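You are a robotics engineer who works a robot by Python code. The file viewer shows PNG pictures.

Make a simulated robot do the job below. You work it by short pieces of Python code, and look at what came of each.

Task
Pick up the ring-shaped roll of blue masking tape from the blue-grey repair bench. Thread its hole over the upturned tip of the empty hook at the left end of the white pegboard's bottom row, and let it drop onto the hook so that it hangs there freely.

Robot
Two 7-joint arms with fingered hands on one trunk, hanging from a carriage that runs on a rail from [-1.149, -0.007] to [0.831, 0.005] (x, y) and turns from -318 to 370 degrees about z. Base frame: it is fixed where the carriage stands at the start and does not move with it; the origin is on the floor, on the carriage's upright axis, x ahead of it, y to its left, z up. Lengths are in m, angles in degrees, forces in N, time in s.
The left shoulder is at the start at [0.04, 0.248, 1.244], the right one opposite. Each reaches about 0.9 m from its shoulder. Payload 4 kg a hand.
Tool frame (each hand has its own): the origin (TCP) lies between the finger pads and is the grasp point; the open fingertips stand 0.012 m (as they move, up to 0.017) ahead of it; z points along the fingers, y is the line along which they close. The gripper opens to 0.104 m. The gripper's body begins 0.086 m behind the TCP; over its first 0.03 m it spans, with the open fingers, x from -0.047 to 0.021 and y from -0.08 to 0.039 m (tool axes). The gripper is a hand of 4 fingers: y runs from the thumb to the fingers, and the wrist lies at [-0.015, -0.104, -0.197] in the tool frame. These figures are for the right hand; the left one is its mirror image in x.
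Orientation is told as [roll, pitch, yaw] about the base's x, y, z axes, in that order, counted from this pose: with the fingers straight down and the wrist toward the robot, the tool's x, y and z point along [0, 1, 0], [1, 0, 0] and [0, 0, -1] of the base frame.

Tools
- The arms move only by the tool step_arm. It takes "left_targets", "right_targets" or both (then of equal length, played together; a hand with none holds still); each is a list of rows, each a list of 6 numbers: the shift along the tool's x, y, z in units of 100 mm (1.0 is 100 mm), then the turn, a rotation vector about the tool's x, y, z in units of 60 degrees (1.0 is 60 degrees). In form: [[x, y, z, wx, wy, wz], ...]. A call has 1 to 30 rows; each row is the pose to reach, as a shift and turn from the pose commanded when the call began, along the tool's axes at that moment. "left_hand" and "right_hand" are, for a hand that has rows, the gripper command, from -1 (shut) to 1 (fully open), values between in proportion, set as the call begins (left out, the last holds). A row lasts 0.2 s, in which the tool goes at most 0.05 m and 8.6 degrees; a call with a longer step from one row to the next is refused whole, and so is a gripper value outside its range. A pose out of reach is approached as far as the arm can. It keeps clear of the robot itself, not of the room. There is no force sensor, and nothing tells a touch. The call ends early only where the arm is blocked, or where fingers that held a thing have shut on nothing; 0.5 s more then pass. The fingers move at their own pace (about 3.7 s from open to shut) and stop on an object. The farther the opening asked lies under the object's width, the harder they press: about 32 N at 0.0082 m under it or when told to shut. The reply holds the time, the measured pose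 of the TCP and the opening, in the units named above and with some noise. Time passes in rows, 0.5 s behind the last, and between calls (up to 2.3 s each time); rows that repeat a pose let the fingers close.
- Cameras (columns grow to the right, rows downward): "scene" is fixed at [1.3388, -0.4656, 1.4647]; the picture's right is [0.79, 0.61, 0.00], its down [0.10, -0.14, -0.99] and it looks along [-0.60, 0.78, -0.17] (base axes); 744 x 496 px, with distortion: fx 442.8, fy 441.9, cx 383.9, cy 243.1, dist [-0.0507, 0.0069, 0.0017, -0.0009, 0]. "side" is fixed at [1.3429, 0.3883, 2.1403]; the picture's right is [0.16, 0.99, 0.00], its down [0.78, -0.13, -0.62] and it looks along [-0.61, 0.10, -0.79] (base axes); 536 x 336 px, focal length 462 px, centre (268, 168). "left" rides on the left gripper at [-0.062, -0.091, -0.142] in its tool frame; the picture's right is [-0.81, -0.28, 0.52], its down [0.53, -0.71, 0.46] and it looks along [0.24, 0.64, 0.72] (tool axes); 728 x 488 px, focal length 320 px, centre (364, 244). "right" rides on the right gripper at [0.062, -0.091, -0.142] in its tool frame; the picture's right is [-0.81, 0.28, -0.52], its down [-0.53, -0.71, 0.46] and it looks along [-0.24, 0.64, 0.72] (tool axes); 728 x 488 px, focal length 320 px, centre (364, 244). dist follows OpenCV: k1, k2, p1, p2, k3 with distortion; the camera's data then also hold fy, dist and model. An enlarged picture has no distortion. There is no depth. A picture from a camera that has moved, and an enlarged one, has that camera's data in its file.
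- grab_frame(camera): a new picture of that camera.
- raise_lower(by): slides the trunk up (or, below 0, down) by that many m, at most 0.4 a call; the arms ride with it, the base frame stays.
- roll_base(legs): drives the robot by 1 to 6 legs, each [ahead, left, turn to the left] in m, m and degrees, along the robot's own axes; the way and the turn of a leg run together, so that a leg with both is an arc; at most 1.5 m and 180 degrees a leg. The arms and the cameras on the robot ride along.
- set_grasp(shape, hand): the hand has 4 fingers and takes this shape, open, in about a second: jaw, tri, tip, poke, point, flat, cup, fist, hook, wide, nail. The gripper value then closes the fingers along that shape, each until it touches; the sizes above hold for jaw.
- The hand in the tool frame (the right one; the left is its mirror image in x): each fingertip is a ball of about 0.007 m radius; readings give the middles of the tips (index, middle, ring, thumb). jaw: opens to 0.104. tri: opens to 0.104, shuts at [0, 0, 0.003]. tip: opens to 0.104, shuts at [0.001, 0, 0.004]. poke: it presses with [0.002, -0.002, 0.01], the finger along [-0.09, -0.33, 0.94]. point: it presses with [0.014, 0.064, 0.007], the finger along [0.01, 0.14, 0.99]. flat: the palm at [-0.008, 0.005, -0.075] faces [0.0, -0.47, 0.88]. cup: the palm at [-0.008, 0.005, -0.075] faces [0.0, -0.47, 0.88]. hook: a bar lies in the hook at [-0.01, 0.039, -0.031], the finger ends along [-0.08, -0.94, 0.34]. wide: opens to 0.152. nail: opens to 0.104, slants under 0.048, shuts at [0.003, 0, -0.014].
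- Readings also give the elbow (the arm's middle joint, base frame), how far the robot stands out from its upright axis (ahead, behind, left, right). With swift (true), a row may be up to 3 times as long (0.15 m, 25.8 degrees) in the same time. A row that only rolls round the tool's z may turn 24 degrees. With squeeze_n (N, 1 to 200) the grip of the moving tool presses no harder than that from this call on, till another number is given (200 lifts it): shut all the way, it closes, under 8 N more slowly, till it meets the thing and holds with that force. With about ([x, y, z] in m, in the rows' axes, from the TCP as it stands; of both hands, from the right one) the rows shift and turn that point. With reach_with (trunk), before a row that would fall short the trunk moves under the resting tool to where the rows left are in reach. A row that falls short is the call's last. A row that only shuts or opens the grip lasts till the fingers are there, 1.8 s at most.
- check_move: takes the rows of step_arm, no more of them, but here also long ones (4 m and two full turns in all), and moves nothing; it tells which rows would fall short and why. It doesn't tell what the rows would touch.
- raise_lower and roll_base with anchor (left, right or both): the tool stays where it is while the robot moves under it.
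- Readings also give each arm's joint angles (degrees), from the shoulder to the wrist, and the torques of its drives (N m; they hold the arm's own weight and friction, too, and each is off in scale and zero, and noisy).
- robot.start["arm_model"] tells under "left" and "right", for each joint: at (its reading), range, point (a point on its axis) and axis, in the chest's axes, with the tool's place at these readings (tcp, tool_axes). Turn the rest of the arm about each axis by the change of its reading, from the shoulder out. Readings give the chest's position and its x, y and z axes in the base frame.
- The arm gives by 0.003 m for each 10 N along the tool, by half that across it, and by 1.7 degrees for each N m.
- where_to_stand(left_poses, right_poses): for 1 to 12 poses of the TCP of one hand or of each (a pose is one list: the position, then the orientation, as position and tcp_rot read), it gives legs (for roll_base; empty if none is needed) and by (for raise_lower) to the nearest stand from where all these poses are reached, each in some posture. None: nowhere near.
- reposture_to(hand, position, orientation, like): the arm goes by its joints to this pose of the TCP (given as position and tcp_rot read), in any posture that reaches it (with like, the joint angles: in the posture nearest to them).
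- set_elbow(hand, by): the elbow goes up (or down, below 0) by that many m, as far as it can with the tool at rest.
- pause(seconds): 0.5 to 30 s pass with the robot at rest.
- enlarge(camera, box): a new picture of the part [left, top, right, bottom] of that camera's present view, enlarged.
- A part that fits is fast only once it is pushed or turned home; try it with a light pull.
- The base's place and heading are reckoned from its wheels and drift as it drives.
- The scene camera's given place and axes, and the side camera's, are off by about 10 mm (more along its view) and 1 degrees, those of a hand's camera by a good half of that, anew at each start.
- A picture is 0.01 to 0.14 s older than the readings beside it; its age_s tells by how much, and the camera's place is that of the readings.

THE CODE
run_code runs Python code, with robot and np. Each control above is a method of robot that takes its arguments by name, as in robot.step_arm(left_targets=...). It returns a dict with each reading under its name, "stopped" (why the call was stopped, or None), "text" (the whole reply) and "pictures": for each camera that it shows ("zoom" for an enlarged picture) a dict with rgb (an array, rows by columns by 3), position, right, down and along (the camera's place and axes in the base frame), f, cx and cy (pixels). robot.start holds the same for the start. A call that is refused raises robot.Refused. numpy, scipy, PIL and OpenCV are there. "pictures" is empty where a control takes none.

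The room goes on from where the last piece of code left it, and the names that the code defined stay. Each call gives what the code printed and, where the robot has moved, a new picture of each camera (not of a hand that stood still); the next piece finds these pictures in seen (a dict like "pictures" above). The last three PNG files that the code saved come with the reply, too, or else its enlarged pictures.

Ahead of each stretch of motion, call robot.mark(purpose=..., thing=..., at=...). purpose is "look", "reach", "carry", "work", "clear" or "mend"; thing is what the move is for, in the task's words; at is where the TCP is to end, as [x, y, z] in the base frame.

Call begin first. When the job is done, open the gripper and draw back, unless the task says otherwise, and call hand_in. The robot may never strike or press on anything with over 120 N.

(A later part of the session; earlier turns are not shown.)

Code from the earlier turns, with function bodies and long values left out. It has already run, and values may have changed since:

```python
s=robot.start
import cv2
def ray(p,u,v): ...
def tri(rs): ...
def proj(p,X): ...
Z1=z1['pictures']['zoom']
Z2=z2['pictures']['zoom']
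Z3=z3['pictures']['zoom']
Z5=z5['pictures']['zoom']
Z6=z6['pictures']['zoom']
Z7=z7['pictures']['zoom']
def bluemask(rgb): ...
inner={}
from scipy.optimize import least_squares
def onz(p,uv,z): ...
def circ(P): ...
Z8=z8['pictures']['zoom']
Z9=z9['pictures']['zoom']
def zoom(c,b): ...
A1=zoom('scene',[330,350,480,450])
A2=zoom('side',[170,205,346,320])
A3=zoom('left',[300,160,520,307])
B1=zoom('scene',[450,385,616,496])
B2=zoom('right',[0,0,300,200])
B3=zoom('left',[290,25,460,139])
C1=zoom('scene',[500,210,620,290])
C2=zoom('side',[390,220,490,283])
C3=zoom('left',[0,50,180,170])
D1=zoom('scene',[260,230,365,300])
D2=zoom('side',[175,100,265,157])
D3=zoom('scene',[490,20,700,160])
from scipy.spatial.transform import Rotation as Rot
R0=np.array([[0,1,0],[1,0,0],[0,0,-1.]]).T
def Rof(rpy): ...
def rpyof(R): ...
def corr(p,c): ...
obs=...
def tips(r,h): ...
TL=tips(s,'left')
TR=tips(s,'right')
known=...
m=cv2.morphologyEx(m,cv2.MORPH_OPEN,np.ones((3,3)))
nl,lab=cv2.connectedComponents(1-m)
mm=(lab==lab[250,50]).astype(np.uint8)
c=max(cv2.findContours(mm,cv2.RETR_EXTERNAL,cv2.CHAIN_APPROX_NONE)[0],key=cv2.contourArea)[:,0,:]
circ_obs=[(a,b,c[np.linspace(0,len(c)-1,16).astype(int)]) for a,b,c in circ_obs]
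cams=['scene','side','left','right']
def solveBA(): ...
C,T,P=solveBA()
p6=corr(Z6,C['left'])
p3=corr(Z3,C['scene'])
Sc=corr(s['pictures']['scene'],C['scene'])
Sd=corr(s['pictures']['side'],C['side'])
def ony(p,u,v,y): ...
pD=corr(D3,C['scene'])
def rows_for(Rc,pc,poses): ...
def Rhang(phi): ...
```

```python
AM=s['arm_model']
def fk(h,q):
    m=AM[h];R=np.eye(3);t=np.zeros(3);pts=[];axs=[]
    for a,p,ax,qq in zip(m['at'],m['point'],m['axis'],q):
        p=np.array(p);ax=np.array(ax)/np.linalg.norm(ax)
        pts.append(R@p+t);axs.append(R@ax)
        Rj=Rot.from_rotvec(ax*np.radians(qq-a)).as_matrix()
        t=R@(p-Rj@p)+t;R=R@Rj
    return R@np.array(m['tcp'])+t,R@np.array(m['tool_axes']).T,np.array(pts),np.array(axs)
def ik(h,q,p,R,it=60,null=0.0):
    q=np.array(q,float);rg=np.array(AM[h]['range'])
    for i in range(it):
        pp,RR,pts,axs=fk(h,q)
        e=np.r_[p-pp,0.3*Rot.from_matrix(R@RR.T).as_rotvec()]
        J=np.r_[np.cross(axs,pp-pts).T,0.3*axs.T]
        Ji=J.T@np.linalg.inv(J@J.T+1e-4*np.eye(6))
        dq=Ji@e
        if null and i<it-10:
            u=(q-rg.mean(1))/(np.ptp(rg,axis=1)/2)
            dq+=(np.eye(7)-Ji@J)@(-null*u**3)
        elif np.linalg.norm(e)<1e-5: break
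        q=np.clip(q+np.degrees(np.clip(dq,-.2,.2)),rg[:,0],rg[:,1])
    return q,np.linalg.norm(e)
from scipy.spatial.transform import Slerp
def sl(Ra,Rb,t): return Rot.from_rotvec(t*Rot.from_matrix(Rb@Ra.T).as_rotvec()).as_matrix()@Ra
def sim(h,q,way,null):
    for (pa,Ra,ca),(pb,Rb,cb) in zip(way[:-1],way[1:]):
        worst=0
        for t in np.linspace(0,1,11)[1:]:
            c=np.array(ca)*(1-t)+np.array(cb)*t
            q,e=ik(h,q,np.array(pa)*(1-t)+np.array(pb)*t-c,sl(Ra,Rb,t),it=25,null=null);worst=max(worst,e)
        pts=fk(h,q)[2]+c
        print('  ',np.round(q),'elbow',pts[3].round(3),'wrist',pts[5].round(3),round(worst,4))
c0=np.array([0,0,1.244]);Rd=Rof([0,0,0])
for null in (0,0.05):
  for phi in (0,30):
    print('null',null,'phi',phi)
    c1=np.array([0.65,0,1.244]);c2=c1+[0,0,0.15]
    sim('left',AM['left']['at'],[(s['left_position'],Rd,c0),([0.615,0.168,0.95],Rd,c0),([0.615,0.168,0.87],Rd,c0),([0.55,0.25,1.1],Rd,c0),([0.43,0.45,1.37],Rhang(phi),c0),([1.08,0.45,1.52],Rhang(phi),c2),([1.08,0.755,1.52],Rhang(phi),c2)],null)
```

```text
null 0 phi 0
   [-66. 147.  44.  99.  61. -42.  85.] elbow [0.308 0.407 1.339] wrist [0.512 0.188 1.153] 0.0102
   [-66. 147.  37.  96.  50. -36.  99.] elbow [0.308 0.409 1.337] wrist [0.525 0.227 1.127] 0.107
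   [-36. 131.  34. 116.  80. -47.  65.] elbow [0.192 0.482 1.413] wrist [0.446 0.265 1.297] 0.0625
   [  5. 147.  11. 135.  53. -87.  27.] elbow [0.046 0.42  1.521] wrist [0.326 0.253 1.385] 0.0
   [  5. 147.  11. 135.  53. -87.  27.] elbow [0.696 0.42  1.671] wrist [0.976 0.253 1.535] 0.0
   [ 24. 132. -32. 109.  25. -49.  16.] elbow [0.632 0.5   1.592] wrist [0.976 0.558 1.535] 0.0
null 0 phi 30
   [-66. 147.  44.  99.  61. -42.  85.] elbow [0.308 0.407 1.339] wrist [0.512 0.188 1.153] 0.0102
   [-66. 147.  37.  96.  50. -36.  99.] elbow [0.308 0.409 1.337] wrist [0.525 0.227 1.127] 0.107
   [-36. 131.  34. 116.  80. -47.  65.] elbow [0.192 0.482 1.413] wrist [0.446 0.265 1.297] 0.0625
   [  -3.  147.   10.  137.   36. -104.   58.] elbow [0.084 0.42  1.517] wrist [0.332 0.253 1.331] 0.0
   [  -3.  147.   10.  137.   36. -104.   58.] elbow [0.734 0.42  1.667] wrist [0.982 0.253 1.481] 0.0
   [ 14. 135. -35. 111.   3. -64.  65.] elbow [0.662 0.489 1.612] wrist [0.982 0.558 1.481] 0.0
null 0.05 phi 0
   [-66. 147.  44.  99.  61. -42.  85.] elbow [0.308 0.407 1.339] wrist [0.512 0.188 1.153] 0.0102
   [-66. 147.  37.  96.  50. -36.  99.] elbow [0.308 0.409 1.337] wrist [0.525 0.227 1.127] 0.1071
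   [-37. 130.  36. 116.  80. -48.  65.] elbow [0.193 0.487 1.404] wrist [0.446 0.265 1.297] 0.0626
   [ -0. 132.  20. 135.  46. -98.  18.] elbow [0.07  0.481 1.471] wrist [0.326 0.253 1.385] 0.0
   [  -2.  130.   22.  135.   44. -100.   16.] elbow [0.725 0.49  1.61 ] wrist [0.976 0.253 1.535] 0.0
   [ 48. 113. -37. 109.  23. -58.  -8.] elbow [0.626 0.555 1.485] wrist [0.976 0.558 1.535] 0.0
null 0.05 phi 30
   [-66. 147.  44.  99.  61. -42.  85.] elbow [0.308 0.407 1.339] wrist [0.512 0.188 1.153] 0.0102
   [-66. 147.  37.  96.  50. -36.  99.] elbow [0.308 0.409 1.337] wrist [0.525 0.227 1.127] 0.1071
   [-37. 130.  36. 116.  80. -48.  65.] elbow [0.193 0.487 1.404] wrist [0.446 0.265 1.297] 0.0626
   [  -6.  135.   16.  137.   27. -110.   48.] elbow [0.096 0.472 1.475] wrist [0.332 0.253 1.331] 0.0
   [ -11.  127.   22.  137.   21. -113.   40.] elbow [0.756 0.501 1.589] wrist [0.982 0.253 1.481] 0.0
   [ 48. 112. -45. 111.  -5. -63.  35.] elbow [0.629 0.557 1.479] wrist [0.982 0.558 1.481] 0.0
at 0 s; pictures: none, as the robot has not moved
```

```python
rng=np.random.default_rng(0)
def family(h,p,R,c,head=0,n=60):
    Rh=Rot.from_euler('z',head,degrees=True).as_matrix()
    rg=np.array(AM[h]['range']);out=[]
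    for i in range(n):
        q=rg[:,0]+rng.random(7)*np.ptp(rg,axis=1);q[5]=np.sign(AM[h]['at'][5])*abs(q[5])
        q,e=ik(h,q,Rh.T@(np.array(p)-c),Rh.T@R,it=40)
        if e<1e-3:
            out.append((q,Rh@fk(h,q)[2][3]+c,np.min(np.r_[q-rg[:,0],rg[:,1]-q])))
    out.sort(key=lambda a:(np.sign(a[0][5]),a[1][2]))
    last=None
    for q,e,m in out:
        if last is None or np.linalg.norm(e-last)>0.035:
            print('   ',np.round(q),e.round(2),round(m));last=e
for yaw in (0,-40):
    print('left pick',yaw);R=Rof([0,0,yaw]);family('left',np.r_[T[:2],0.87]+0.047*R[:,1],R,c0,n=40)
for phi in (0,45):
    print('left hang',phi);R=Rhang(phi);family('left',np.array([1.034,0.755,1.52])+0.047*R[:,1],R,np.array([0.7,0,1.344]),n=40)
```

```text
left pick 0
    [ 21.   3. -12.  94.  -1. -78.  13.] [0.19 0.26 0.95] 26
    [ 20. -12.   0.  94. -12. -76.  -1.] [0.18 0.18 0.96] 11
    [ 21. -23.  10.  94. -19. -74. -12.] [0.17 0.13 0.97] 0
    [ 28.  21. -31.  94.  13. -76.  31.] [0.21 0.35 0.98] 39
    [ 34.  28. -41.  94.  20. -73.  40.] [0.23 0.38 1.01] 42
    [  79.   41. -103.   94.   42.  -54.   74.] [0.3  0.44 1.19] 44
    [ 105.   28. -139.   94.   50.  -38.   96.] [0.33 0.38 1.3 ] 8
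    [  44.   35.  -55.   94. -153.   69. -131.] [0.25 0.42 1.05] 11
    [  97.   34. -128.   94. -132.   44.  -93.] [0.32 0.41 1.26] 19
left pick -40
    [ 24.  -4.  -1.  89.  19. -83. -36.] [0.2  0.22 0.96] 19
    [ 24. -15.   9.  89.   9. -85. -45.] [0.2  0.17 0.97] 8
    [ 26. -23.  18.  89.   1. -86. -53.] [0.2  0.13 0.99] 0
    [ 29.  20. -26.  89.  40. -72. -15.] [0.22 0.35 0.99] 43
    [ 34.  27. -35.  89.  46. -66.  -9.] [0.23 0.38 1.01] 49
    [ 53.  40. -66.  89.  60. -51.   4.] [0.26 0.44 1.1 ] 55
    [  85.   41. -110.   89.   75.  -30.   17.] [0.3  0.44 1.21] 37
    [ 108.   26. -147.   89.   94.   -8.   24.] [0.33 0.37 1.31] 0
    [  61.   42.  -78.   89. -116.   46. -172.] [0.27 0.45 1.12] 0
    [ 108.   26. -147.   89.  -86.    7. -156.] [0.33 0.37 1.31] 0
left hang 0
    [ 43.  43.  35. 111.   0. -79. -88.] [0.91 0.48 1.2 ] 33
    [ 49.  37.  36. 111.  -4. -78. -96.] [0.94 0.46 1.2 ] 33
    [  56.   29.   38.  111.   -9.  -77. -105.] [0.98 0.42 1.21] 33
    [  2.  70.  49. 111.  17. -74. -57.] [0.76 0.56 1.25] 33
    [-31.  75.  73. 111.  22. -70. -47.] [0.72 0.57 1.29] 33
    [  82.    4.   53.  111.  -25.  -68. -138.] [1.06 0.29 1.31] 27
    [121. 104. -83. 111.  25. -68. -40.] [0.7  0.57 1.32] 33
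    [ 83. 108. -54. 111.  28. -63. -30.] [0.66 0.56 1.37] 33
    [  97.   -6.   64.  111.  -30.  -60. -155.] [1.06 0.24 1.4 ] 17
    [ 53. 121. -37. 111.  32. -55. -14.] [0.63 0.54 1.45] 26
    [ 39. 133. -35. 111.  34. -47.   1.] [0.63 0.5  1.52] 14
    [129. -13.  90. 111. -33. -43. 172.] [0.99 0.21 1.55] 0
    [ 29. 143. -36. 111.  32. -41.  15.] [0.64 0.46 1.57] 4
    [137. -13.  97. 111. -32. -39. 163.] [0.96 0.21 1.58] 9
    [ 26. 147. -37. 111.  31. -39.  21.] [0.65 0.44 1.59] 0
    [161.  -5. 116. 111. 161.  29. -54.] [0.86 0.24 1.65] 3
left hang 45
    [ 33.  41.  39. 114. -12. -50. -42.] [0.89 0.47 1.16] 30
    [ 43.  31.  40. 114. -11. -48. -58.] [0.94 0.43 1.16] 30
    [ 21.  51.  40. 114. -13. -53. -28.] [0.83 0.51 1.17] 30
    [ 54.  20.  44. 114.  -8. -46. -76.] [0.99 0.38 1.19] 30
    [  5.  61.  46. 114. -13. -56. -12.] [0.77 0.54 1.21] 30
    [ 170.  114. -126.  114.  -12.  -58.   -3.] [0.74 0.56 1.23] 0
    [  68.    7.   52.  114.   -3.  -44. -102.] [1.04 0.31 1.24] 30
    [ 163.  112. -121.  114.  -12.  -58.    0.] [0.73 0.56 1.25] 7
    [-34.  71.  71. 114. -11. -59.   8.] [0.7  0.56 1.27] 30
    [121. 108. -90. 114. -10. -61.  16.] [0.68 0.57 1.31] 30
    [  85.   -4.   63.  114.    3.  -44. -128.] [1.07 0.25 1.33] 19
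    [ 83. 111. -61. 114.  -7. -62.  30.] [0.65 0.56 1.37] 30
    [ 108.  -12.   80.  114.    9.  -46. -160.] [1.05 0.21 1.45] 11
    [131. -12.  98. 114.  12. -50. 172.] [0.99 0.21 1.55] 0
    [ 21. 147. -40. 114.   4. -64.  81.] [0.67 0.44 1.6 ] 0
at 0 s; pictures: none, as the robot has not moved
```

```python
robot.mark(purpose='reach',thing='roll of blue masking tape',at=[0.53,0.19,0.87])
r=robot.set_grasp(shape='tri',hand='left')
print(r['text'])
F1=zoom('scene',[260,230,365,300])
F2=zoom('side',[175,100,265,157])
```

```text
time: 0.9
left_position: [0.4065, 0.3977, 1.1416]
left_tcp_rot: [0.0, 0.0, 0.0]
left_grip_width: 0.1021
left_shape: tri
left_fingertips: [[-0.0082, 0.059, 0.0024], [0.0083, 0.0592, 0.0038], [0.0246, -0.0076, -0.0511], [-0.0004, -0.0593, 0.0019]]
left_joint angles: [-6.1, 67.1, 35.1, 133.7, 71.0, -94.1, 28.4]
left_joint torques: [7.01, 9.34, 8.01, 0.08, -0.17, 0.4, 0.02]
left_elbow: [0.0551, 0.5526, 1.134]
right_position: [0.6051, -0.0349, 1.1283]
right_tcp_rot: [0.0, -0.1, 0.0]
right_grip_width: 0.1037
right_shape: jaw
right_fingertips: [[0.006, 0.0583, 0.003], [-0.0109, 0.0591, 0.0034], [-0.0276, 0.0593, -0.0002], [-0.0004, -0.0593, 0.0022]]
right_joint angles: [80.2, 22.1, -65.6, 93.3, -132.3, 94.1, -120.0]
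right_joint torques: [20.58, 1.31, 7.67, 0.46, -0.66, -0.08, 0.0]
right_elbow: [0.3483, -0.3449, 1.2041]
trunk travel left (down, up): [-0.366, 0.397]
robot x, y, heading: [0.0025, 0.0016, 0.1]
stands out: [0.683, 0.094, 0.632, 0.421]
chest position: [-0.0006, 0.0002, 1.2436]
chest axes: [[1.0, 0.0, 0.0], [0.0, 1.0, 0.0], [0.0, 0.0, 1.0]]
at 1 s; pictures: scene, side, 037_zoom.png, 038_zoom.png
```

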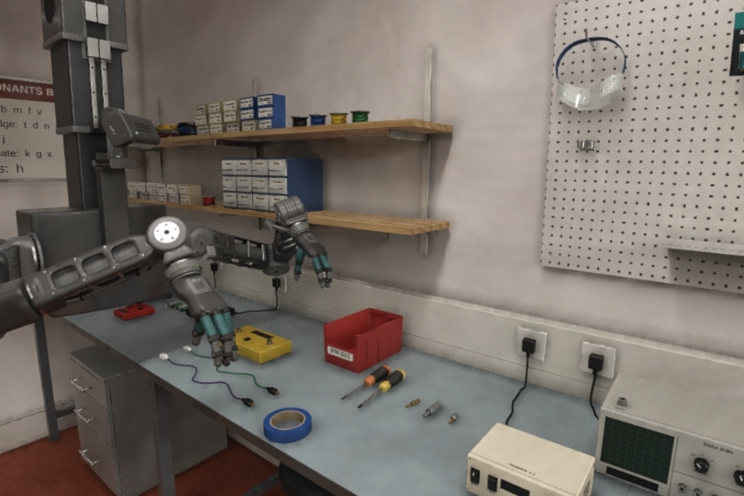

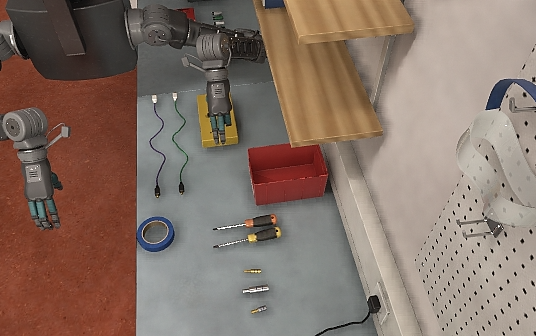

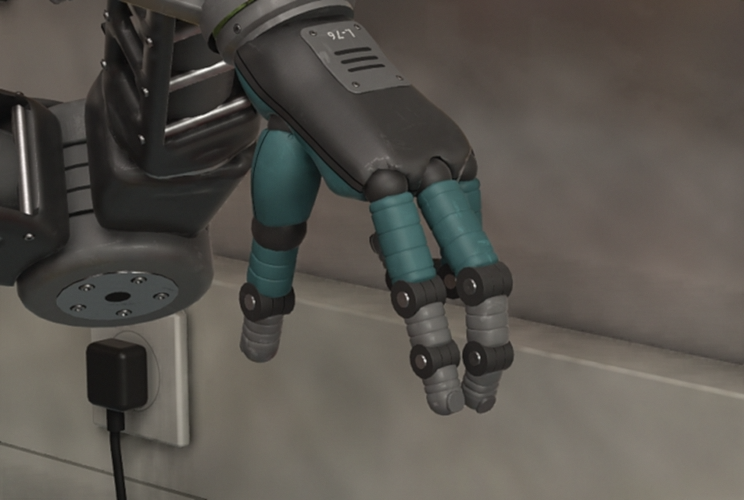

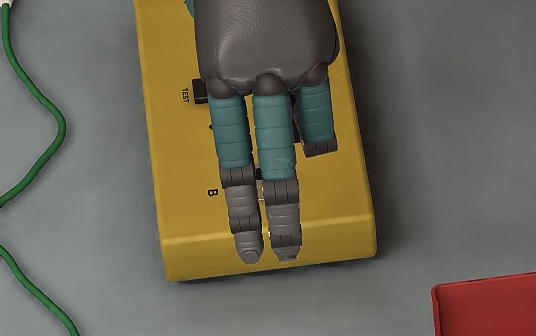

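```python
cur={'p':np.array(s['left_position']),'R':Rof(s['left_tcp_rot'])}
def ease(n):
    t=np.arange(1,n+1)/n;return t*t*(3-2*t)
def bez(P,t):
    P=[np.array(p,float) for p in P]
    while len(P)>1: P=[a*(1-t)+b*t for a,b in zip(P[:-1],P[1:])]
    return P[0]
def curve(P,n):
    ts=np.linspace(0,1,400);X=np.array([bez(P,t) for t in ts])
    L=np.r_[0,np.cumsum(np.linalg.norm(np.diff(X,axis=0),axis=1))]
    return [bez(P,np.interp(e*L[-1],L,ts)) for e in ease(n)]
def brief(r):
    print('stopped',r['stopped'])
    print('\n'.join(l for l in r['text'].split('\n') if not l.startswith('right_') or l.startswith('right_position')))
def go(poses,**k):
    r=robot.step_arm(left_targets=rows_for(cur['R'],cur['p'],poses),**k)
    cur['p'],cur['R']=np.array(poses[-1][0]),poses[-1][1]
    brief(r);return r
G=np.array([T[0]-0.0464,T[1],0.869])
robot.mark(purpose='reach',thing='roll of blue masking tape',at=G.tolist())
pre=G+[0,0,0.06]
r=go([(p,Rd) for p in curve([cur['p'],pre+[0,0,0.13],pre],14)],left_hand=-0.13)
F1=zoom('scene',[215,355,355,449])
F2=zoom('side',[100,185,215,257])
```

```text
stopped stopped in row 6 (left hand): the arm was blocked; the commanded pose is now the measured one
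time: 2.5
left_position: [0.4358, 0.3327, 1.1149]
left_tcp_rot: [-0.9, 0.4, -0.1]
left_grip_width: 0.0342
left_shape: tri
left_fingertips: [[-0.0081, 0.0212, 0.0033], [0.0092, 0.0214, 0.0025], [0.0252, -0.0073, -0.058], [-0.0012, -0.0137, 0.0]]
left_joint angles: [0.7, 84.9, 14.1, 134.6, 71.9, -77.1, 44.8]
left_joint torques: [8.42, 11.89, 10.45, -1.0, -0.31, 0.3, -0.02]
left_elbow: [0.0693, 0.571, 1.2228]
right_position: [0.6061, -0.0374, 1.128]
left joints allow a turn about the tool's z of: [210.0, -140.0]
trunk travel left (down, up): [-0.365, 0.398]
robot x, y, heading: [0.0024, 0.0015, 0.1]
stands out: [0.682, 0.094, 0.643, 0.423]
chest position: [-0.0007, -0.0018, 1.2449]
chest axes: [[1.0, 0.0, -0.0007], [0.0, 1.0, -0.002], [0.0007, 0.002, 1.0]]
stopped in row 6 (left hand): the arm was blocked; the commanded pose is now the measured one
at 3 s; pictures: scene, left, side, 041_zoom.png, 042_zoom.png
```

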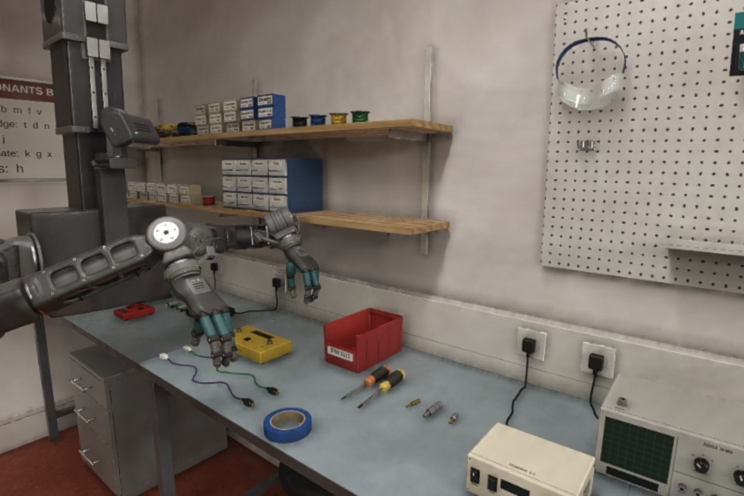

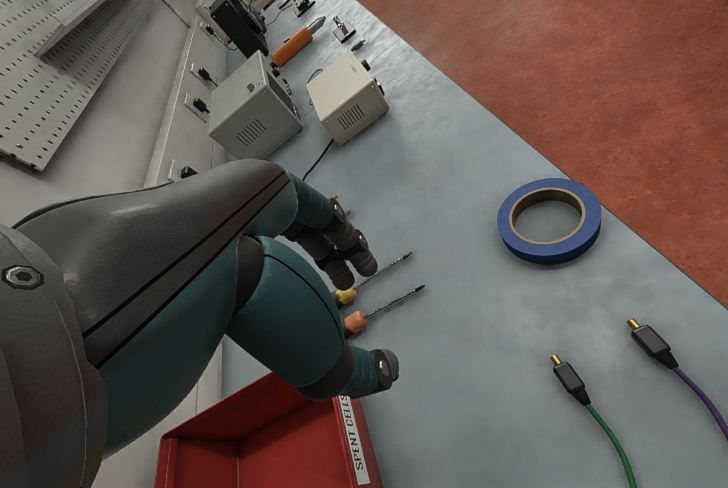

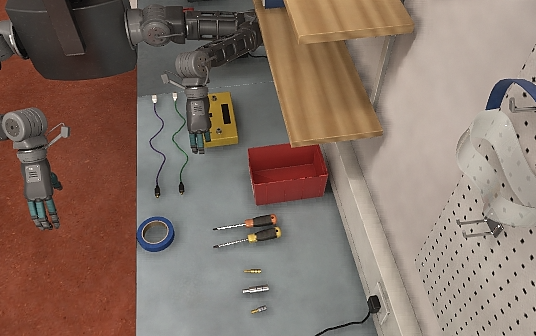

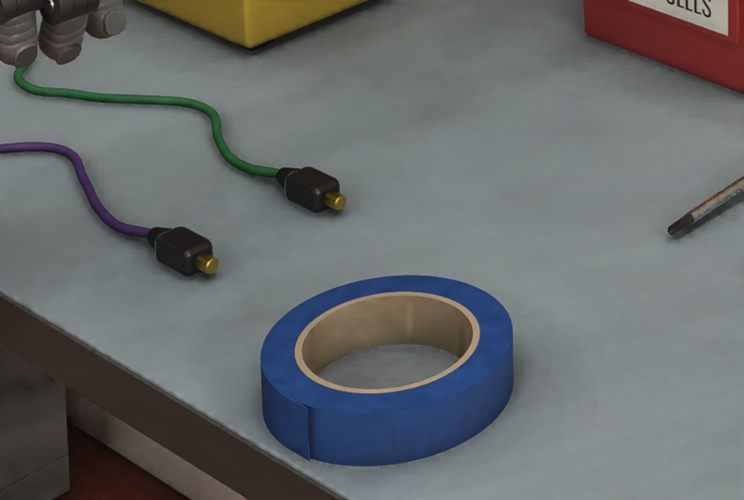

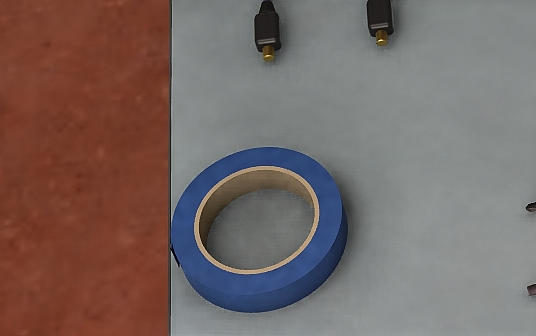

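```python
q=np.array(AM['left']['at'])
for t in np.linspace(0,1,11)[1:]:
    q,e=ik('left',q,np.array(s['left_position'])*(1-t)+np.array(r['left_position'])*t-c0,Rd)
print('min-norm prediction',q.round(1),fk('left',q)[2][3]+c0)
qn=np.array(r['left_joint angles']);pn=np.array(r['left_position'])
def selfmove(q,dz):
    q=np.array(q,float);p,R,pts,axs=fk('left',q);z0=pts[3][2]
    for i in range(400):
        pp,RR,pts,axs=fk('left',q)
        if (pts[3][2]-z0-dz)*np.sign(dz)>=0: break
        J=np.r_[np.cross(axs,pp-pts).T,axs.T];n=np.linalg.svd(J)[2][-1]
        if (fk('left',q+n)[2][3][2]-pts[3][2])*dz<0:n=-n
        q,e=ik('left',q+n,p,R)
    return q
for dz in (-0.1,-0.14,-0.17,-0.2,-0.23):
    q=selfmove(qn,dz);print(dz,q.round(),(fk('left',q)[2][3]+c0).round(3))
    for i,p in enumerate(curve([pn,pre+[0,0,0.13],pre],14)+[G]):
        q,e=ik('left',q,p-c0,Rd)
        if i in (4,8,13,14):print('      ',q.round(),(fk('left',q)[2][3]+c0).round(3),round(e,4))
print('tester',onz(Sd,[(198,96),(232,94),(238,141),(202,146)],0.89))
F1=zoom('scene',[110,140,330,288])
F2=zoom('side',[150,0,330,113])
```

```text
min-norm prediction [  0.5  87.6  13.4 135.2  71.8 -75.4  46.5] [0.0699 0.5728 1.238 ]
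-0.1 [ 15.  65.   7. 135.  63. -94.  38.] [0.104 0.544 1.123]
       [ 34.  56. -20. 132.  50. -97.  45.] [0.17  0.512 1.103] 0.0
       [ 37.  43. -37. 124.  33. -94.  49.] [0.211 0.456 1.059] 0.0
       [ 32.  41. -43. 118.  24. -85.  50.] [0.197 0.443 1.035] 0.0
       [ 27.  40. -46. 114.  19. -77.  52.] [0.18  0.441 1.021] 0.0
-0.14 [  17.   56.    8.  135.   58. -102.   33.] [0.122 0.519 1.082]
       [  31.   50.  -15.  132.   46. -102.   41.] [0.176 0.491 1.074] 0.0
       [ 34.  39. -33. 124.  30. -96.  45.] [0.206 0.44  1.039] 0.0
       [ 28.  37. -39. 118.  22. -86.  47.] [0.189 0.429 1.017] 0.0
       [ 24.  37. -41. 114.  17. -78.  48.] [0.17  0.427 1.005] 0.0
-0.17 [  19.   48.    9.  135.   53. -108.   29.] [0.139 0.493 1.052]
       [  28.   43.  -11.  132.   42. -106.   36.] [0.181 0.467 1.048] 0.0
       [ 30.  35. -29. 124.  26. -98.  41.] [0.202 0.421 1.02 ] 0.0
       [ 25.  33. -34. 118.  19. -88.  42.] [0.18  0.412 1.   ] 0.0
       [ 20.  33. -37. 114.  15. -80.  44.] [0.16  0.412 0.989] 0.0
-0.2 [  21.   39.   11.  135.   46. -115.   23.] [0.159 0.456 1.022]
       [  27.   35.   -7.  132.   35. -111.   30.] [0.188 0.431 1.018] 0.0
       [  27.   28.  -24.  124.   21. -101.   35.] [0.196 0.392 0.996] 0.0
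       [ 21.  28. -29. 118.  15. -90.  36.] [0.169 0.386 0.978] 0.0
       [ 16.  28. -31. 114.  11. -81.  37.] [0.146 0.387 0.968] 0.0
-0.23 [  21.   38.   11.  135.   46. -115.   22.] [0.16  0.454 1.021]
       [  27.   35.   -7.  132.   35. -111.   29.] [0.188 0.43  1.017] 0.0
       [  27.   28.  -23.  124.   21. -101.   34.] [0.196 0.391 0.996] 0.0
       [ 20.  27. -28. 118.  15. -90.  36.] [0.168 0.385 0.977] 0.0
       [ 16.  28. -30. 114.  11. -81.  37.] [0.145 0.386 0.968] 0.0
tester [[-0.0001  0.3409  0.89  ]
 [ 0.0094  0.4709  0.89  ]
 [ 0.2516  0.4646  0.89  ]
 [ 0.2548  0.3374  0.89  ]]
at 3 s; pictures: 044_zoom.png, 045_zoom.png
```

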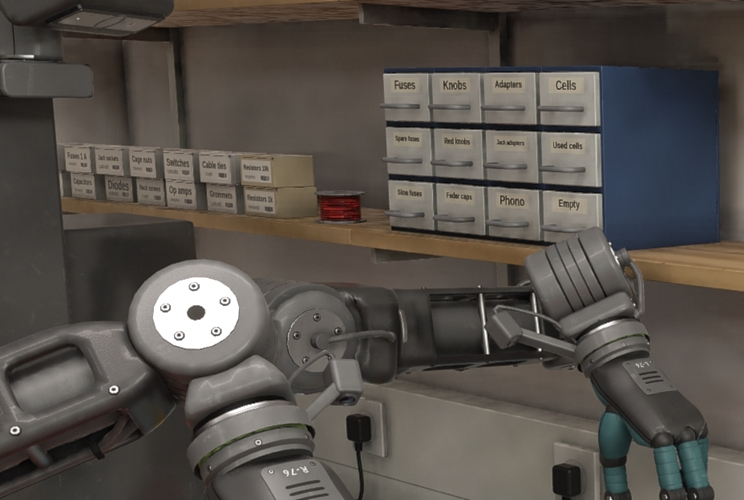

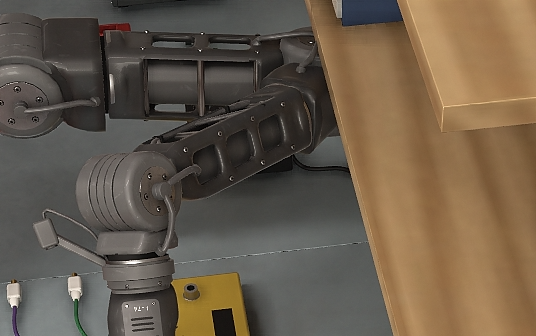

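```python
robot.mark(purpose='mend',thing='left elbow at the shelf',at=list(r['left_position']))
r=robot.set_elbow(hand='left',by=-0.11);brief(r)
q=np.array(r['left_joint angles']);pn=np.array(r['left_position'])
for i,p in enumerate(curve([pn,pre+[0,0,0.12],pre],12)+[G]):
    q,e=ik('left',q,p-c0,Rd)
    print('      ',q.round(),(fk('left',q)[2][3]+c0).round(3),round(e,4))
print(robot.check_move(left_targets=[[0,0,0,0,0,0]])['text'])
print(tips(r,'left'))
```

```text
stopped None
time: 4.5
left_position: [0.4354, 0.3349, 1.1136]
left_tcp_rot: [-0.7, 0.3, -0.1]
left_grip_width: 0.0444
left_shape: tri
left_fingertips: [[-0.0086, 0.0289, 0.004], [0.0091, 0.0299, 0.0049], [0.0246, -0.0075, -0.0547], [0.0002, -0.0303, 0.003]]
left_joint angles: [0.7, 85.0, 14.2, 134.7, 71.7, -77.1, 44.8]
left_joint torques: [8.01, 7.24, 8.96, -1.46, -0.24, 0.31, 0.01]
left_elbow: [0.0694, 0.574, 1.2238]
right_position: [0.6058, -0.0372, 1.1277]
trunk travel left (down, up): [-0.366, 0.397]
robot x, y, heading: [0.0025, 0.0016, 0.1]
stands out: [0.683, 0.094, 0.644, 0.422]
chest position: [-0.0003, -0.0008, 1.2437]
chest axes: [[1.0, 0.0, 0.0], [0.0, 1.0, -0.0012], [0.0, 0.0012, 1.0]]
       [  1.  90.  11. 135.  72. -73.  48.] [0.07  0.573 1.251] 0.0
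       [ -3. 103.  10. 135.  75. -62.  54.] [0.074 0.563 1.32 ] 0.0
       [-12. 111.  16. 134.  74. -56.  61.] [0.095 0.549 1.357] 0.0
       [-21. 118.  22. 133.  73. -52.  68.] [0.124 0.53  1.385] 0.0
       [-29. 125.  26. 131.  70. -49.  76.] [0.158 0.507 1.403] 0.0
       [-36. 131.  30. 129.  66. -47.  83.] [0.193 0.483 1.41 ] 0.0
       [-42. 136.  33. 126.  62. -46.  90.] [0.225 0.461 1.408] 0.0
       [-48. 140.  35. 124.  58. -46.  95.] [0.251 0.443 1.398] 0.0
       [-53. 143.  36. 121.  53. -46.  99.] [0.271 0.43  1.384] 0.0
       [-57. 144.  36. 120.  50. -46. 102.] [0.284 0.423 1.371] 0.0
       [-60. 145.  36. 119.  47. -46. 104.] [0.291 0.42  1.361] 0.0
       [-61. 145.  36. 118.  46. -46. 105.] [0.293 0.42  1.357] 0.0
       [-66. 147.  34. 114.  37. -45. 114.] [0.308 0.411 1.335] 0.034
every row is in reach
left fingertips at the last pose, as now bent (base frame): [[0.465, 0.327, 1.11], [0.466, 0.345, 1.11], [0.429, 0.362, 1.169], [0.406, 0.336, 1.111]]
[[0.4643 0.3262 1.1096]
 [0.4653 0.3439 1.1084]
 [0.4282 0.3602 1.168 ]
 [0.4051 0.3351 1.1108]]
at 4 s; pictures: scene, side
```

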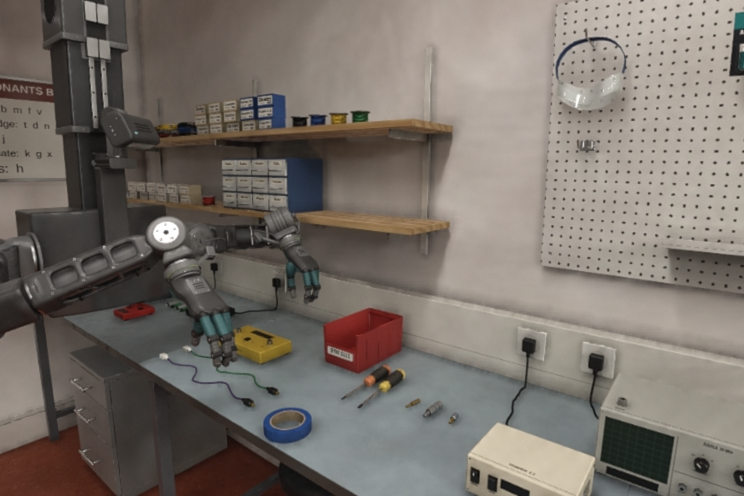

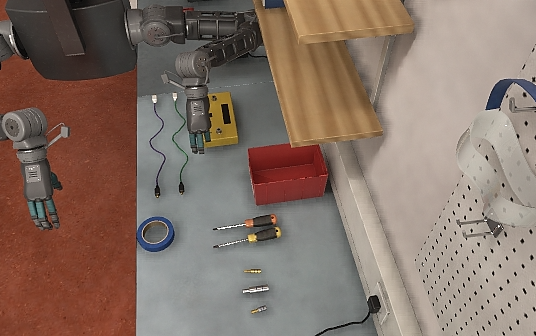

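```python
print({k:v for k,v in r.items() if k not in s})
qn=np.array(r['left_joint angles'])
pre=G+[0,0,0.075]
qt,e=ik('left',[32,42,-43,118,25,-85,51],pre-c0,Rd);print(qt,e)
for t in np.linspace(0,1,11):
    p,R,pts,_=fk('left',qn*(1-t)+qt*t);print((p+c0).round(3),rpyof(R).round(),(pts[3]+c0).round(3))
for phi in (45,60):
  print(phi)
  c2=np.array([0.7,0,1.244])
  sim('left',qt,[(pre,Rd,c0),(G,Rd,c0),(G+[0,0,0.08],Rd,c0),([0.55,0.25,1.15],sl(Rd,Rhang(phi),.4),c0),([0.45,0.42,1.42],Rhang(phi),c0),([1.15,0.42,1.42],Rhang(phi),c2),([1.01,0.66,1.48],Rhang(phi),c2),([1.01,0.755,1.48],Rhang(phi),c2)],0)
```

```text
{}
[ 33.5322  40.7489 -43.1202 119.1562  25.7844 -86.611   50.4889] 1.4285381889750457e-06
[0.436 0.336 1.115] [-1.  0. -0.] [0.07  0.572 1.224]
[0.446 0.343 1.095] [-2.  0.  3.] [0.074 0.569 1.198]
[0.456 0.345 1.073] [-3.  1.  5.] [0.08  0.564 1.172]
[0.466 0.341 1.051] [-4.  1.  6.] [0.089 0.556 1.148]
[0.475 0.33  1.029] [-4.  2.  7.] [0.1   0.546 1.126]
[0.485 0.314 1.008] [-5.  2.  7.] [0.114 0.534 1.105]
[0.494 0.293 0.989] [-4.  3.  6.] [0.129 0.519 1.086]
[0.502 0.267 0.973] [-4.  3.  5.] [0.146 0.503 1.071]
[0.51  0.237 0.96 ] [-3.  2.  4.] [0.164 0.485 1.057]
[0.516 0.204 0.95 ] [-2.  1.  2.] [0.183 0.465 1.047]
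[0.521 0.168 0.944] [-0. -0. -0.] [0.202 0.444 1.04 ]
45
   [ 28.  40. -47. 114.  19. -77.  52.] elbow [0.181 0.442 1.023] wrist [0.417 0.183 1.066] 0.0
   [ 34.  41. -43. 119.  26. -87.  50.] elbow [0.204 0.444 1.041] wrist [0.417 0.183 1.146] 0.0
   [  69.   41.  -61.  119.   14. -115.   44.] elbow [0.292 0.439 1.165] wrist [0.416 0.132 1.285] 0.0216
   [ 162.   46. -147.  129.   19. -115.   48.] elbow [0.138 0.471 1.46 ] wrist [0.363 0.218 1.362] 0.0375
   [ 162.   46. -147.  129.   19. -115.   48.] elbow [0.838 0.472 1.46 ] wrist [1.063 0.218 1.362] 0.0322
   [ 170.  114. -119.  132.   -5.  -74.  -12.] elbow [0.736 0.555 1.134] wrist [0.926 0.463 1.417] 0.0182
   [ 170.  117. -116.  118.   -2.  -58.  -15.] elbow [0.732 0.55  1.122] wrist [0.926 0.558 1.417] 0.0
60
   [ 28.  40. -47. 114.  19. -77.  52.] elbow [0.181 0.442 1.023] wrist [0.417 0.183 1.066] 0.0
   [ 34.  41. -43. 119.  26. -87.  50.] elbow [0.204 0.444 1.041] wrist [0.417 0.183 1.146] 0.0
   [  65.   39.  -58.  121.    6. -115.   46.] elbow [0.289 0.433 1.143] wrist [0.409 0.128 1.274] 0.0273
   [  57.   49.  -36.  127.  -55. -103.   -0.] elbow [0.245 0.479 1.139] wrist [0.385 0.223 1.337] 0.0844
   [  57.   49.  -36.  127.  -55. -103.   -0.] elbow [0.945 0.479 1.139] wrist [1.085 0.223 1.337] 0.0
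   [  5.  59.  46. 132. -21. -70.  -2.] elbow [0.775 0.537 1.097] wrist [0.945 0.463 1.397] 0.0
   [  5.  57.  52. 118. -18. -54.  -3.] elbow [0.771 0.534 1.091] wrist [0.945 0.558 1.397] 0.0
at 4 s; pictures: none, as the robot has not moved
```

```python
robot.mark(purpose='reach',thing='roll of blue masking tape',at=G.tolist())
try:
    r=robot.reposture_to(hand='left',position=pre.tolist(),orientation=[0,0,0],like=qt.tolist());brief(r)
    cur['p']=pre.copy();cur['R']=Rd
    F1=zoom('scene',[215,355,355,449])
    F2=zoom('side',[100,185,215,257])
    L1=robot.grab_frame(camera='left')['pictures']['left']
except robot.Refused as e: print('refused',e)
```

```text
stopped None
time: 6.9
left_position: [0.5221, 0.1673, 0.9449]
left_tcp_rot: [-0.1, -0.1, 0.3]
left_grip_width: 0.0444
left_shape: tri
left_fingertips: [[-0.0086, 0.0289, 0.004], [0.0091, 0.0299, 0.0049], [0.0246, -0.0075, -0.0547], [0.0002, -0.0303, 0.003]]
left_joint angles: [32.5, 39.8, -41.8, 119.1, 25.1, -87.2, 49.7]
left_joint torques: [14.17, 2.5, 8.27, 3.44, -0.28, 0.34, 0.01]
left_elbow: [0.2009, 0.4407, 1.0357]
right_position: [0.6077, -0.0363, 1.1273]
trunk travel left (down, up): [-0.366, 0.397]
robot x, y, heading: [0.0025, 0.0016, 0.1]
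stands out: [0.683, 0.094, 0.52, 0.421]
chest position: [0.0006, -0.0003, 1.2439]
chest axes: [[1.0, 0.0, 0.0001], [0.0, 1.0, -0.0002], [-0.0001, 0.0002, 1.0]]
at 7 s; pictures: scene, left, side, 050_zoom.png, 051_zoom.png
```

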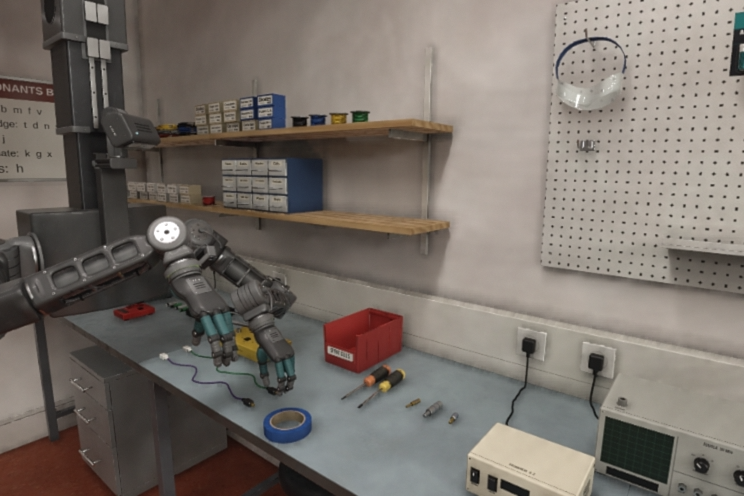

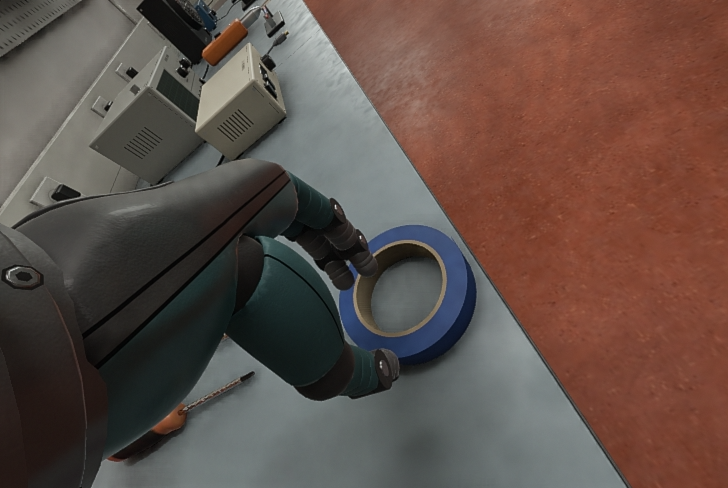

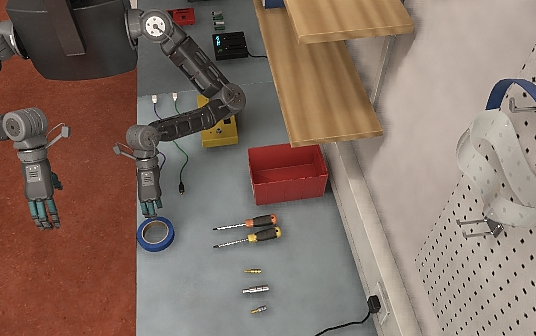

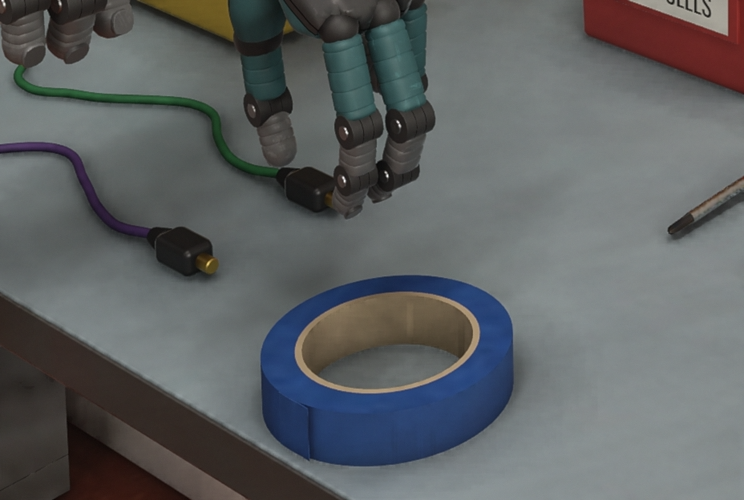

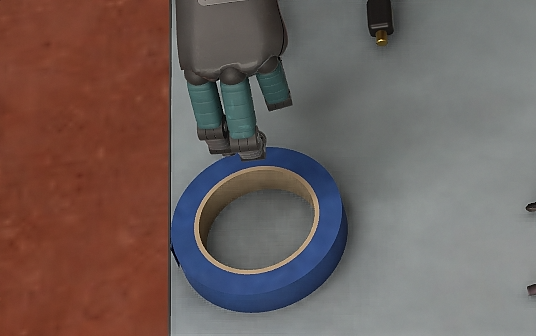

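```python
H1=zoom('scene',[235,340,325,400])
H2=zoom('side',[110,175,190,225])
H3=zoom('left',[230,170,560,400])
pc=corr(L1,C['left'])
print(circ(onz(pc,[(405,240),(446,277),(391,337),(353,297)],T[2])))
print(proj(corr(H1,C['scene']),tips(r,'left')),proj(corr(H3,C['left']),tips(r,'left')))
```

```text
(array([0.5673, 0.1677]), np.float64(0.0407256960662567), np.float64(5.202134244773811e-05))
[[364.3413 443.8748]
 [415.4637 424.0294]
 [368.5099 176.2827]
 [257.6308 366.596 ]] [[310.1851 190.5484]
 [261.8876 220.3996]
 [ 79.5195 285.8571]
 [348.4898 397.5194]]
at 7 s; pictures: 054_zoom.png, 055_zoom.png, 056_zoom.png
```

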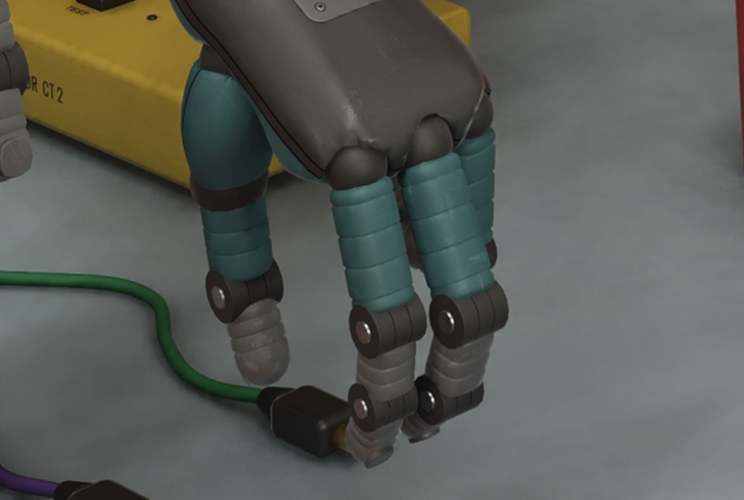

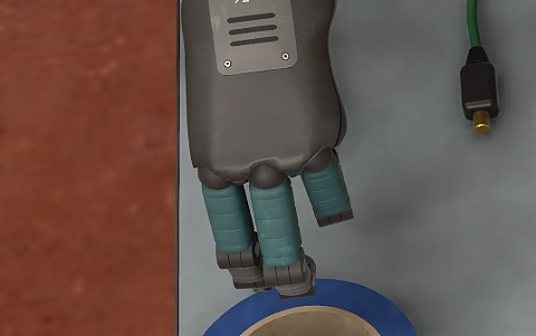

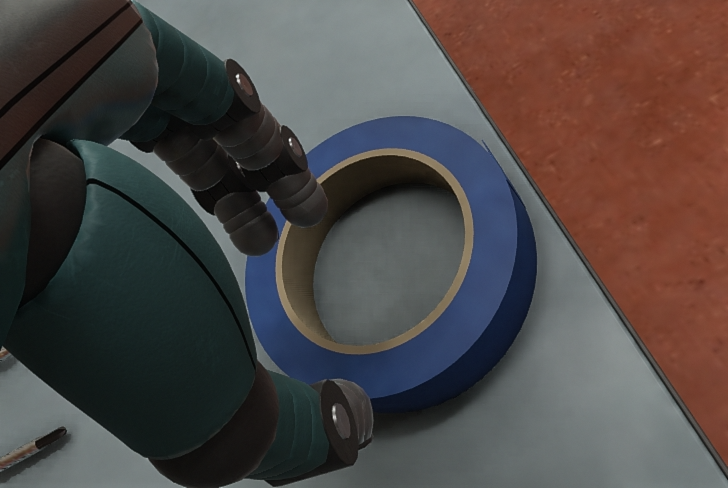

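```python
h1=corr(H1,C['scene']);h3=corr(H3,C['left'])
pm=np.array(r['left_position']);Rm=Rof(r['left_tcp_rot'])
for n,a,b in [('idx PIP',(364,330),(238,78)),('idx DIP',(361,407),(292,144)),('thumb IP',(219,297),(339,420))]:
    X,e=tri([ray(h1,*a),ray(h3,*b)]);print(n,Rm.T@(X-pm),e)
for n,a in [('mid PIP',(446,322)),('mid DIP',(428,401))]:
    print(n,Rm.T@(ony(h1,*a,pm[1]+0.0005)-pm))
```

```text
idx PIP [-0.0154  0.0389 -0.0366] [0.0003226372669923373, 0.00032263726699235994]
idx DIP [-0.0136  0.034  -0.011 ] [2.5893876923966518e-05, 2.589387692409821e-05]
thumb IP [-0.0044 -0.0417 -0.0172] [7.961607187896429e-05, 7.961607187902121e-05]
mid PIP [ 0.0001  0.0549 -0.0378]
mid DIP [ 0.0002  0.0463 -0.0112]
at 7 s; pictures: none, as the robot has not moved
```

```python
G=np.array([0.5210,0.1680,0.868])
robot.mark(purpose='reach',thing='roll of blue masking tape',at=G.tolist())
print(robot.check_move(left_targets=[[0,0,0,0,0,0]])['text'])
r=go([(p,Rd) for p in curve([cur['p'],G],6)])
if r['stopped'] is None and np.linalg.norm(np.array(r['left_position'])-G)<0.004:
    r=go([(G,Rd)],left_hand=-1,squeeze_n=20)
F1=zoom('scene',[230,375,345,452])
F2=zoom('side',[100,185,215,257])
```

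```text
every row is in reach
left fingertips at the last pose, as now bent (base frame): [[0.55, 0.159, 0.94], [0.551, 0.177, 0.94], [0.514, 0.193, 0.999], [0.491, 0.168, 0.941]]
stopped None
time: 8.6
left_position: [0.5256, 0.1676, 0.8838]
left_tcp_rot: [-0.7, -2.2, 0.2]
left_grip_width: 0.0435
left_shape: tri
left_fingertips: [[-0.0089, 0.0246, 0.0023], [0.0089, 0.026, 0.0016], [0.0246, -0.0075, -0.0547], [0.0002, -0.0303, 0.003]]
left_joint angles: [26.4, 39.8, -44.1, 115.4, 17.9, -77.3, 51.4]
left_joint torques: [-1.43, 4.25, -3.26, -3.27, 1.22, -1.07, -0.19]
left_elbow: [0.1757, 0.4445, 1.0173]
right_position: [0.6078, -0.0344, 1.1282]
left joints allow a turn about the tool's z of: [220.0, -60.0]
trunk travel left (down, up): [-0.366, 0.397]
robot x, y, heading: [0.0025, 0.0016, 0.1]
stands out: [0.684, 0.094, 0.521, 0.42]
chest position: [0.0006, 0.0013, 1.2443]
chest axes: [[1.0, 0.0001, 0.0012], [-0.0001, 1.0, 0.0009], [-0.0012, -0.0009, 1.0]]
at 9 s; pictures: scene, left, side, 059_zoom.png, 060_zoom.png
```

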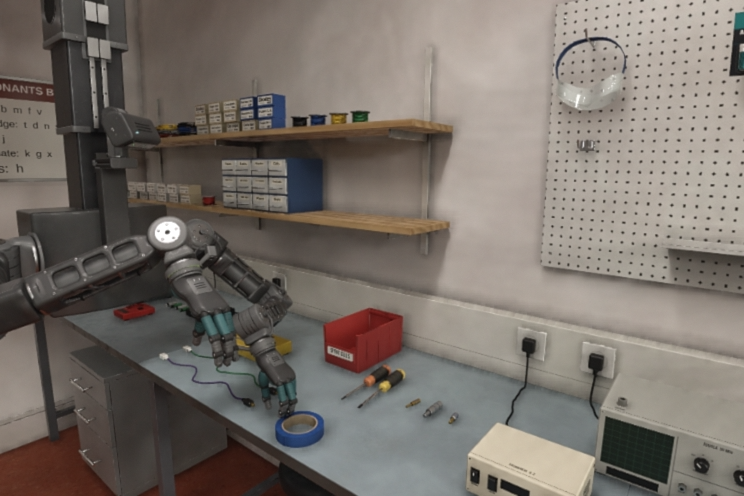

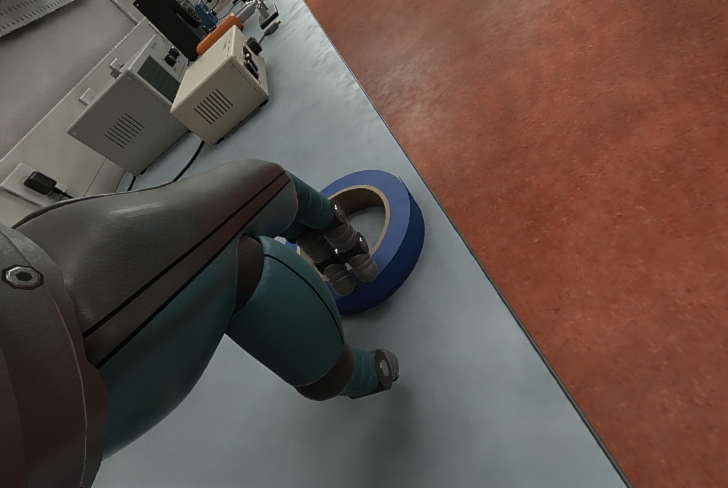

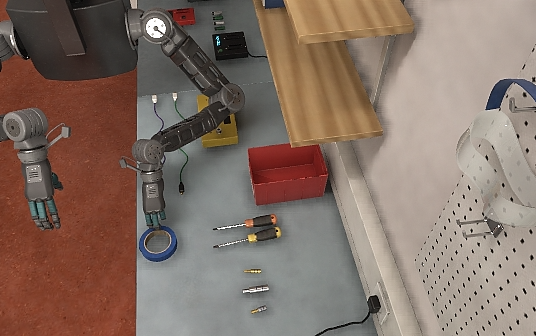

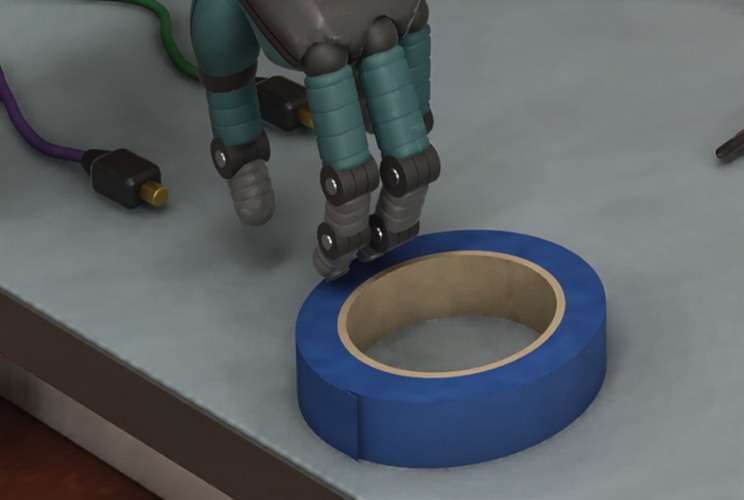

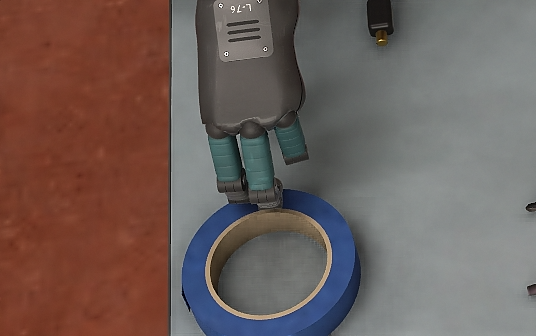

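```python
def inner_contour(Z,seed=None):
    m=bluemask(Z['rgb']);m=cv2.morphologyEx(m,cv2.MORPH_OPEN,np.ones((3,3)))
    rgb=Z['rgb'].astype(float)
    tan=((rgb[...,0]-rgb[...,2])/(rgb[...,0]+rgb[...,2]+10)>0.1)&(rgb[...,1]>0.72*rgb[...,0])&(rgb[...,0]>80)
    near=cv2.dilate(tan.astype(np.uint8),np.ones((7,7)))
    edge=(m-cv2.erode(m,np.array([[0,1,0],[1,1,1],[0,1,0]],np.uint8)))&near
    v,u=np.nonzero(edge);return np.c_[u,v]
def rcirc(P):
    c,rr,_=circ(P)
    sol=least_squares(lambda x:np.linalg.norm(P[:,:2]-x[:2],axis=1)-x[2],np.r_[c,rr],loss='cauchy',f_scale=0.0005)
    return sol.x,np.median(np.abs(sol.fun)),len(P)
H3=zoom('left',[250,150,510,324])
for c,Z in [('scene',F1),('side',F2),('left',H3)]:
    print(c,rcirc(onz(corr(Z,C[c]),inner_contour(Z),T[2])))
print(robot.check_move(left_targets=[[0,0,0,0,0,0]])['text'])
```

```text
scene (array([0.6019, 0.1755, 0.0415]), np.float64(0.00013023820355104535), 492)
side (array([0.602 , 0.1755, 0.0414]), np.float64(0.00014979850162470665), 317)
left (array([0.6018, 0.1747, 0.0415]), np.float64(0.00011312133528091489), 366)
every row is in reach
left fingertips at the last pose, as now bent (base frame): [[0.546, 0.159, 0.866], [0.547, 0.177, 0.866], [0.514, 0.193, 0.923], [0.491, 0.168, 0.865]]
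at 9 s; pictures: scene, side, 062_zoom.png
```

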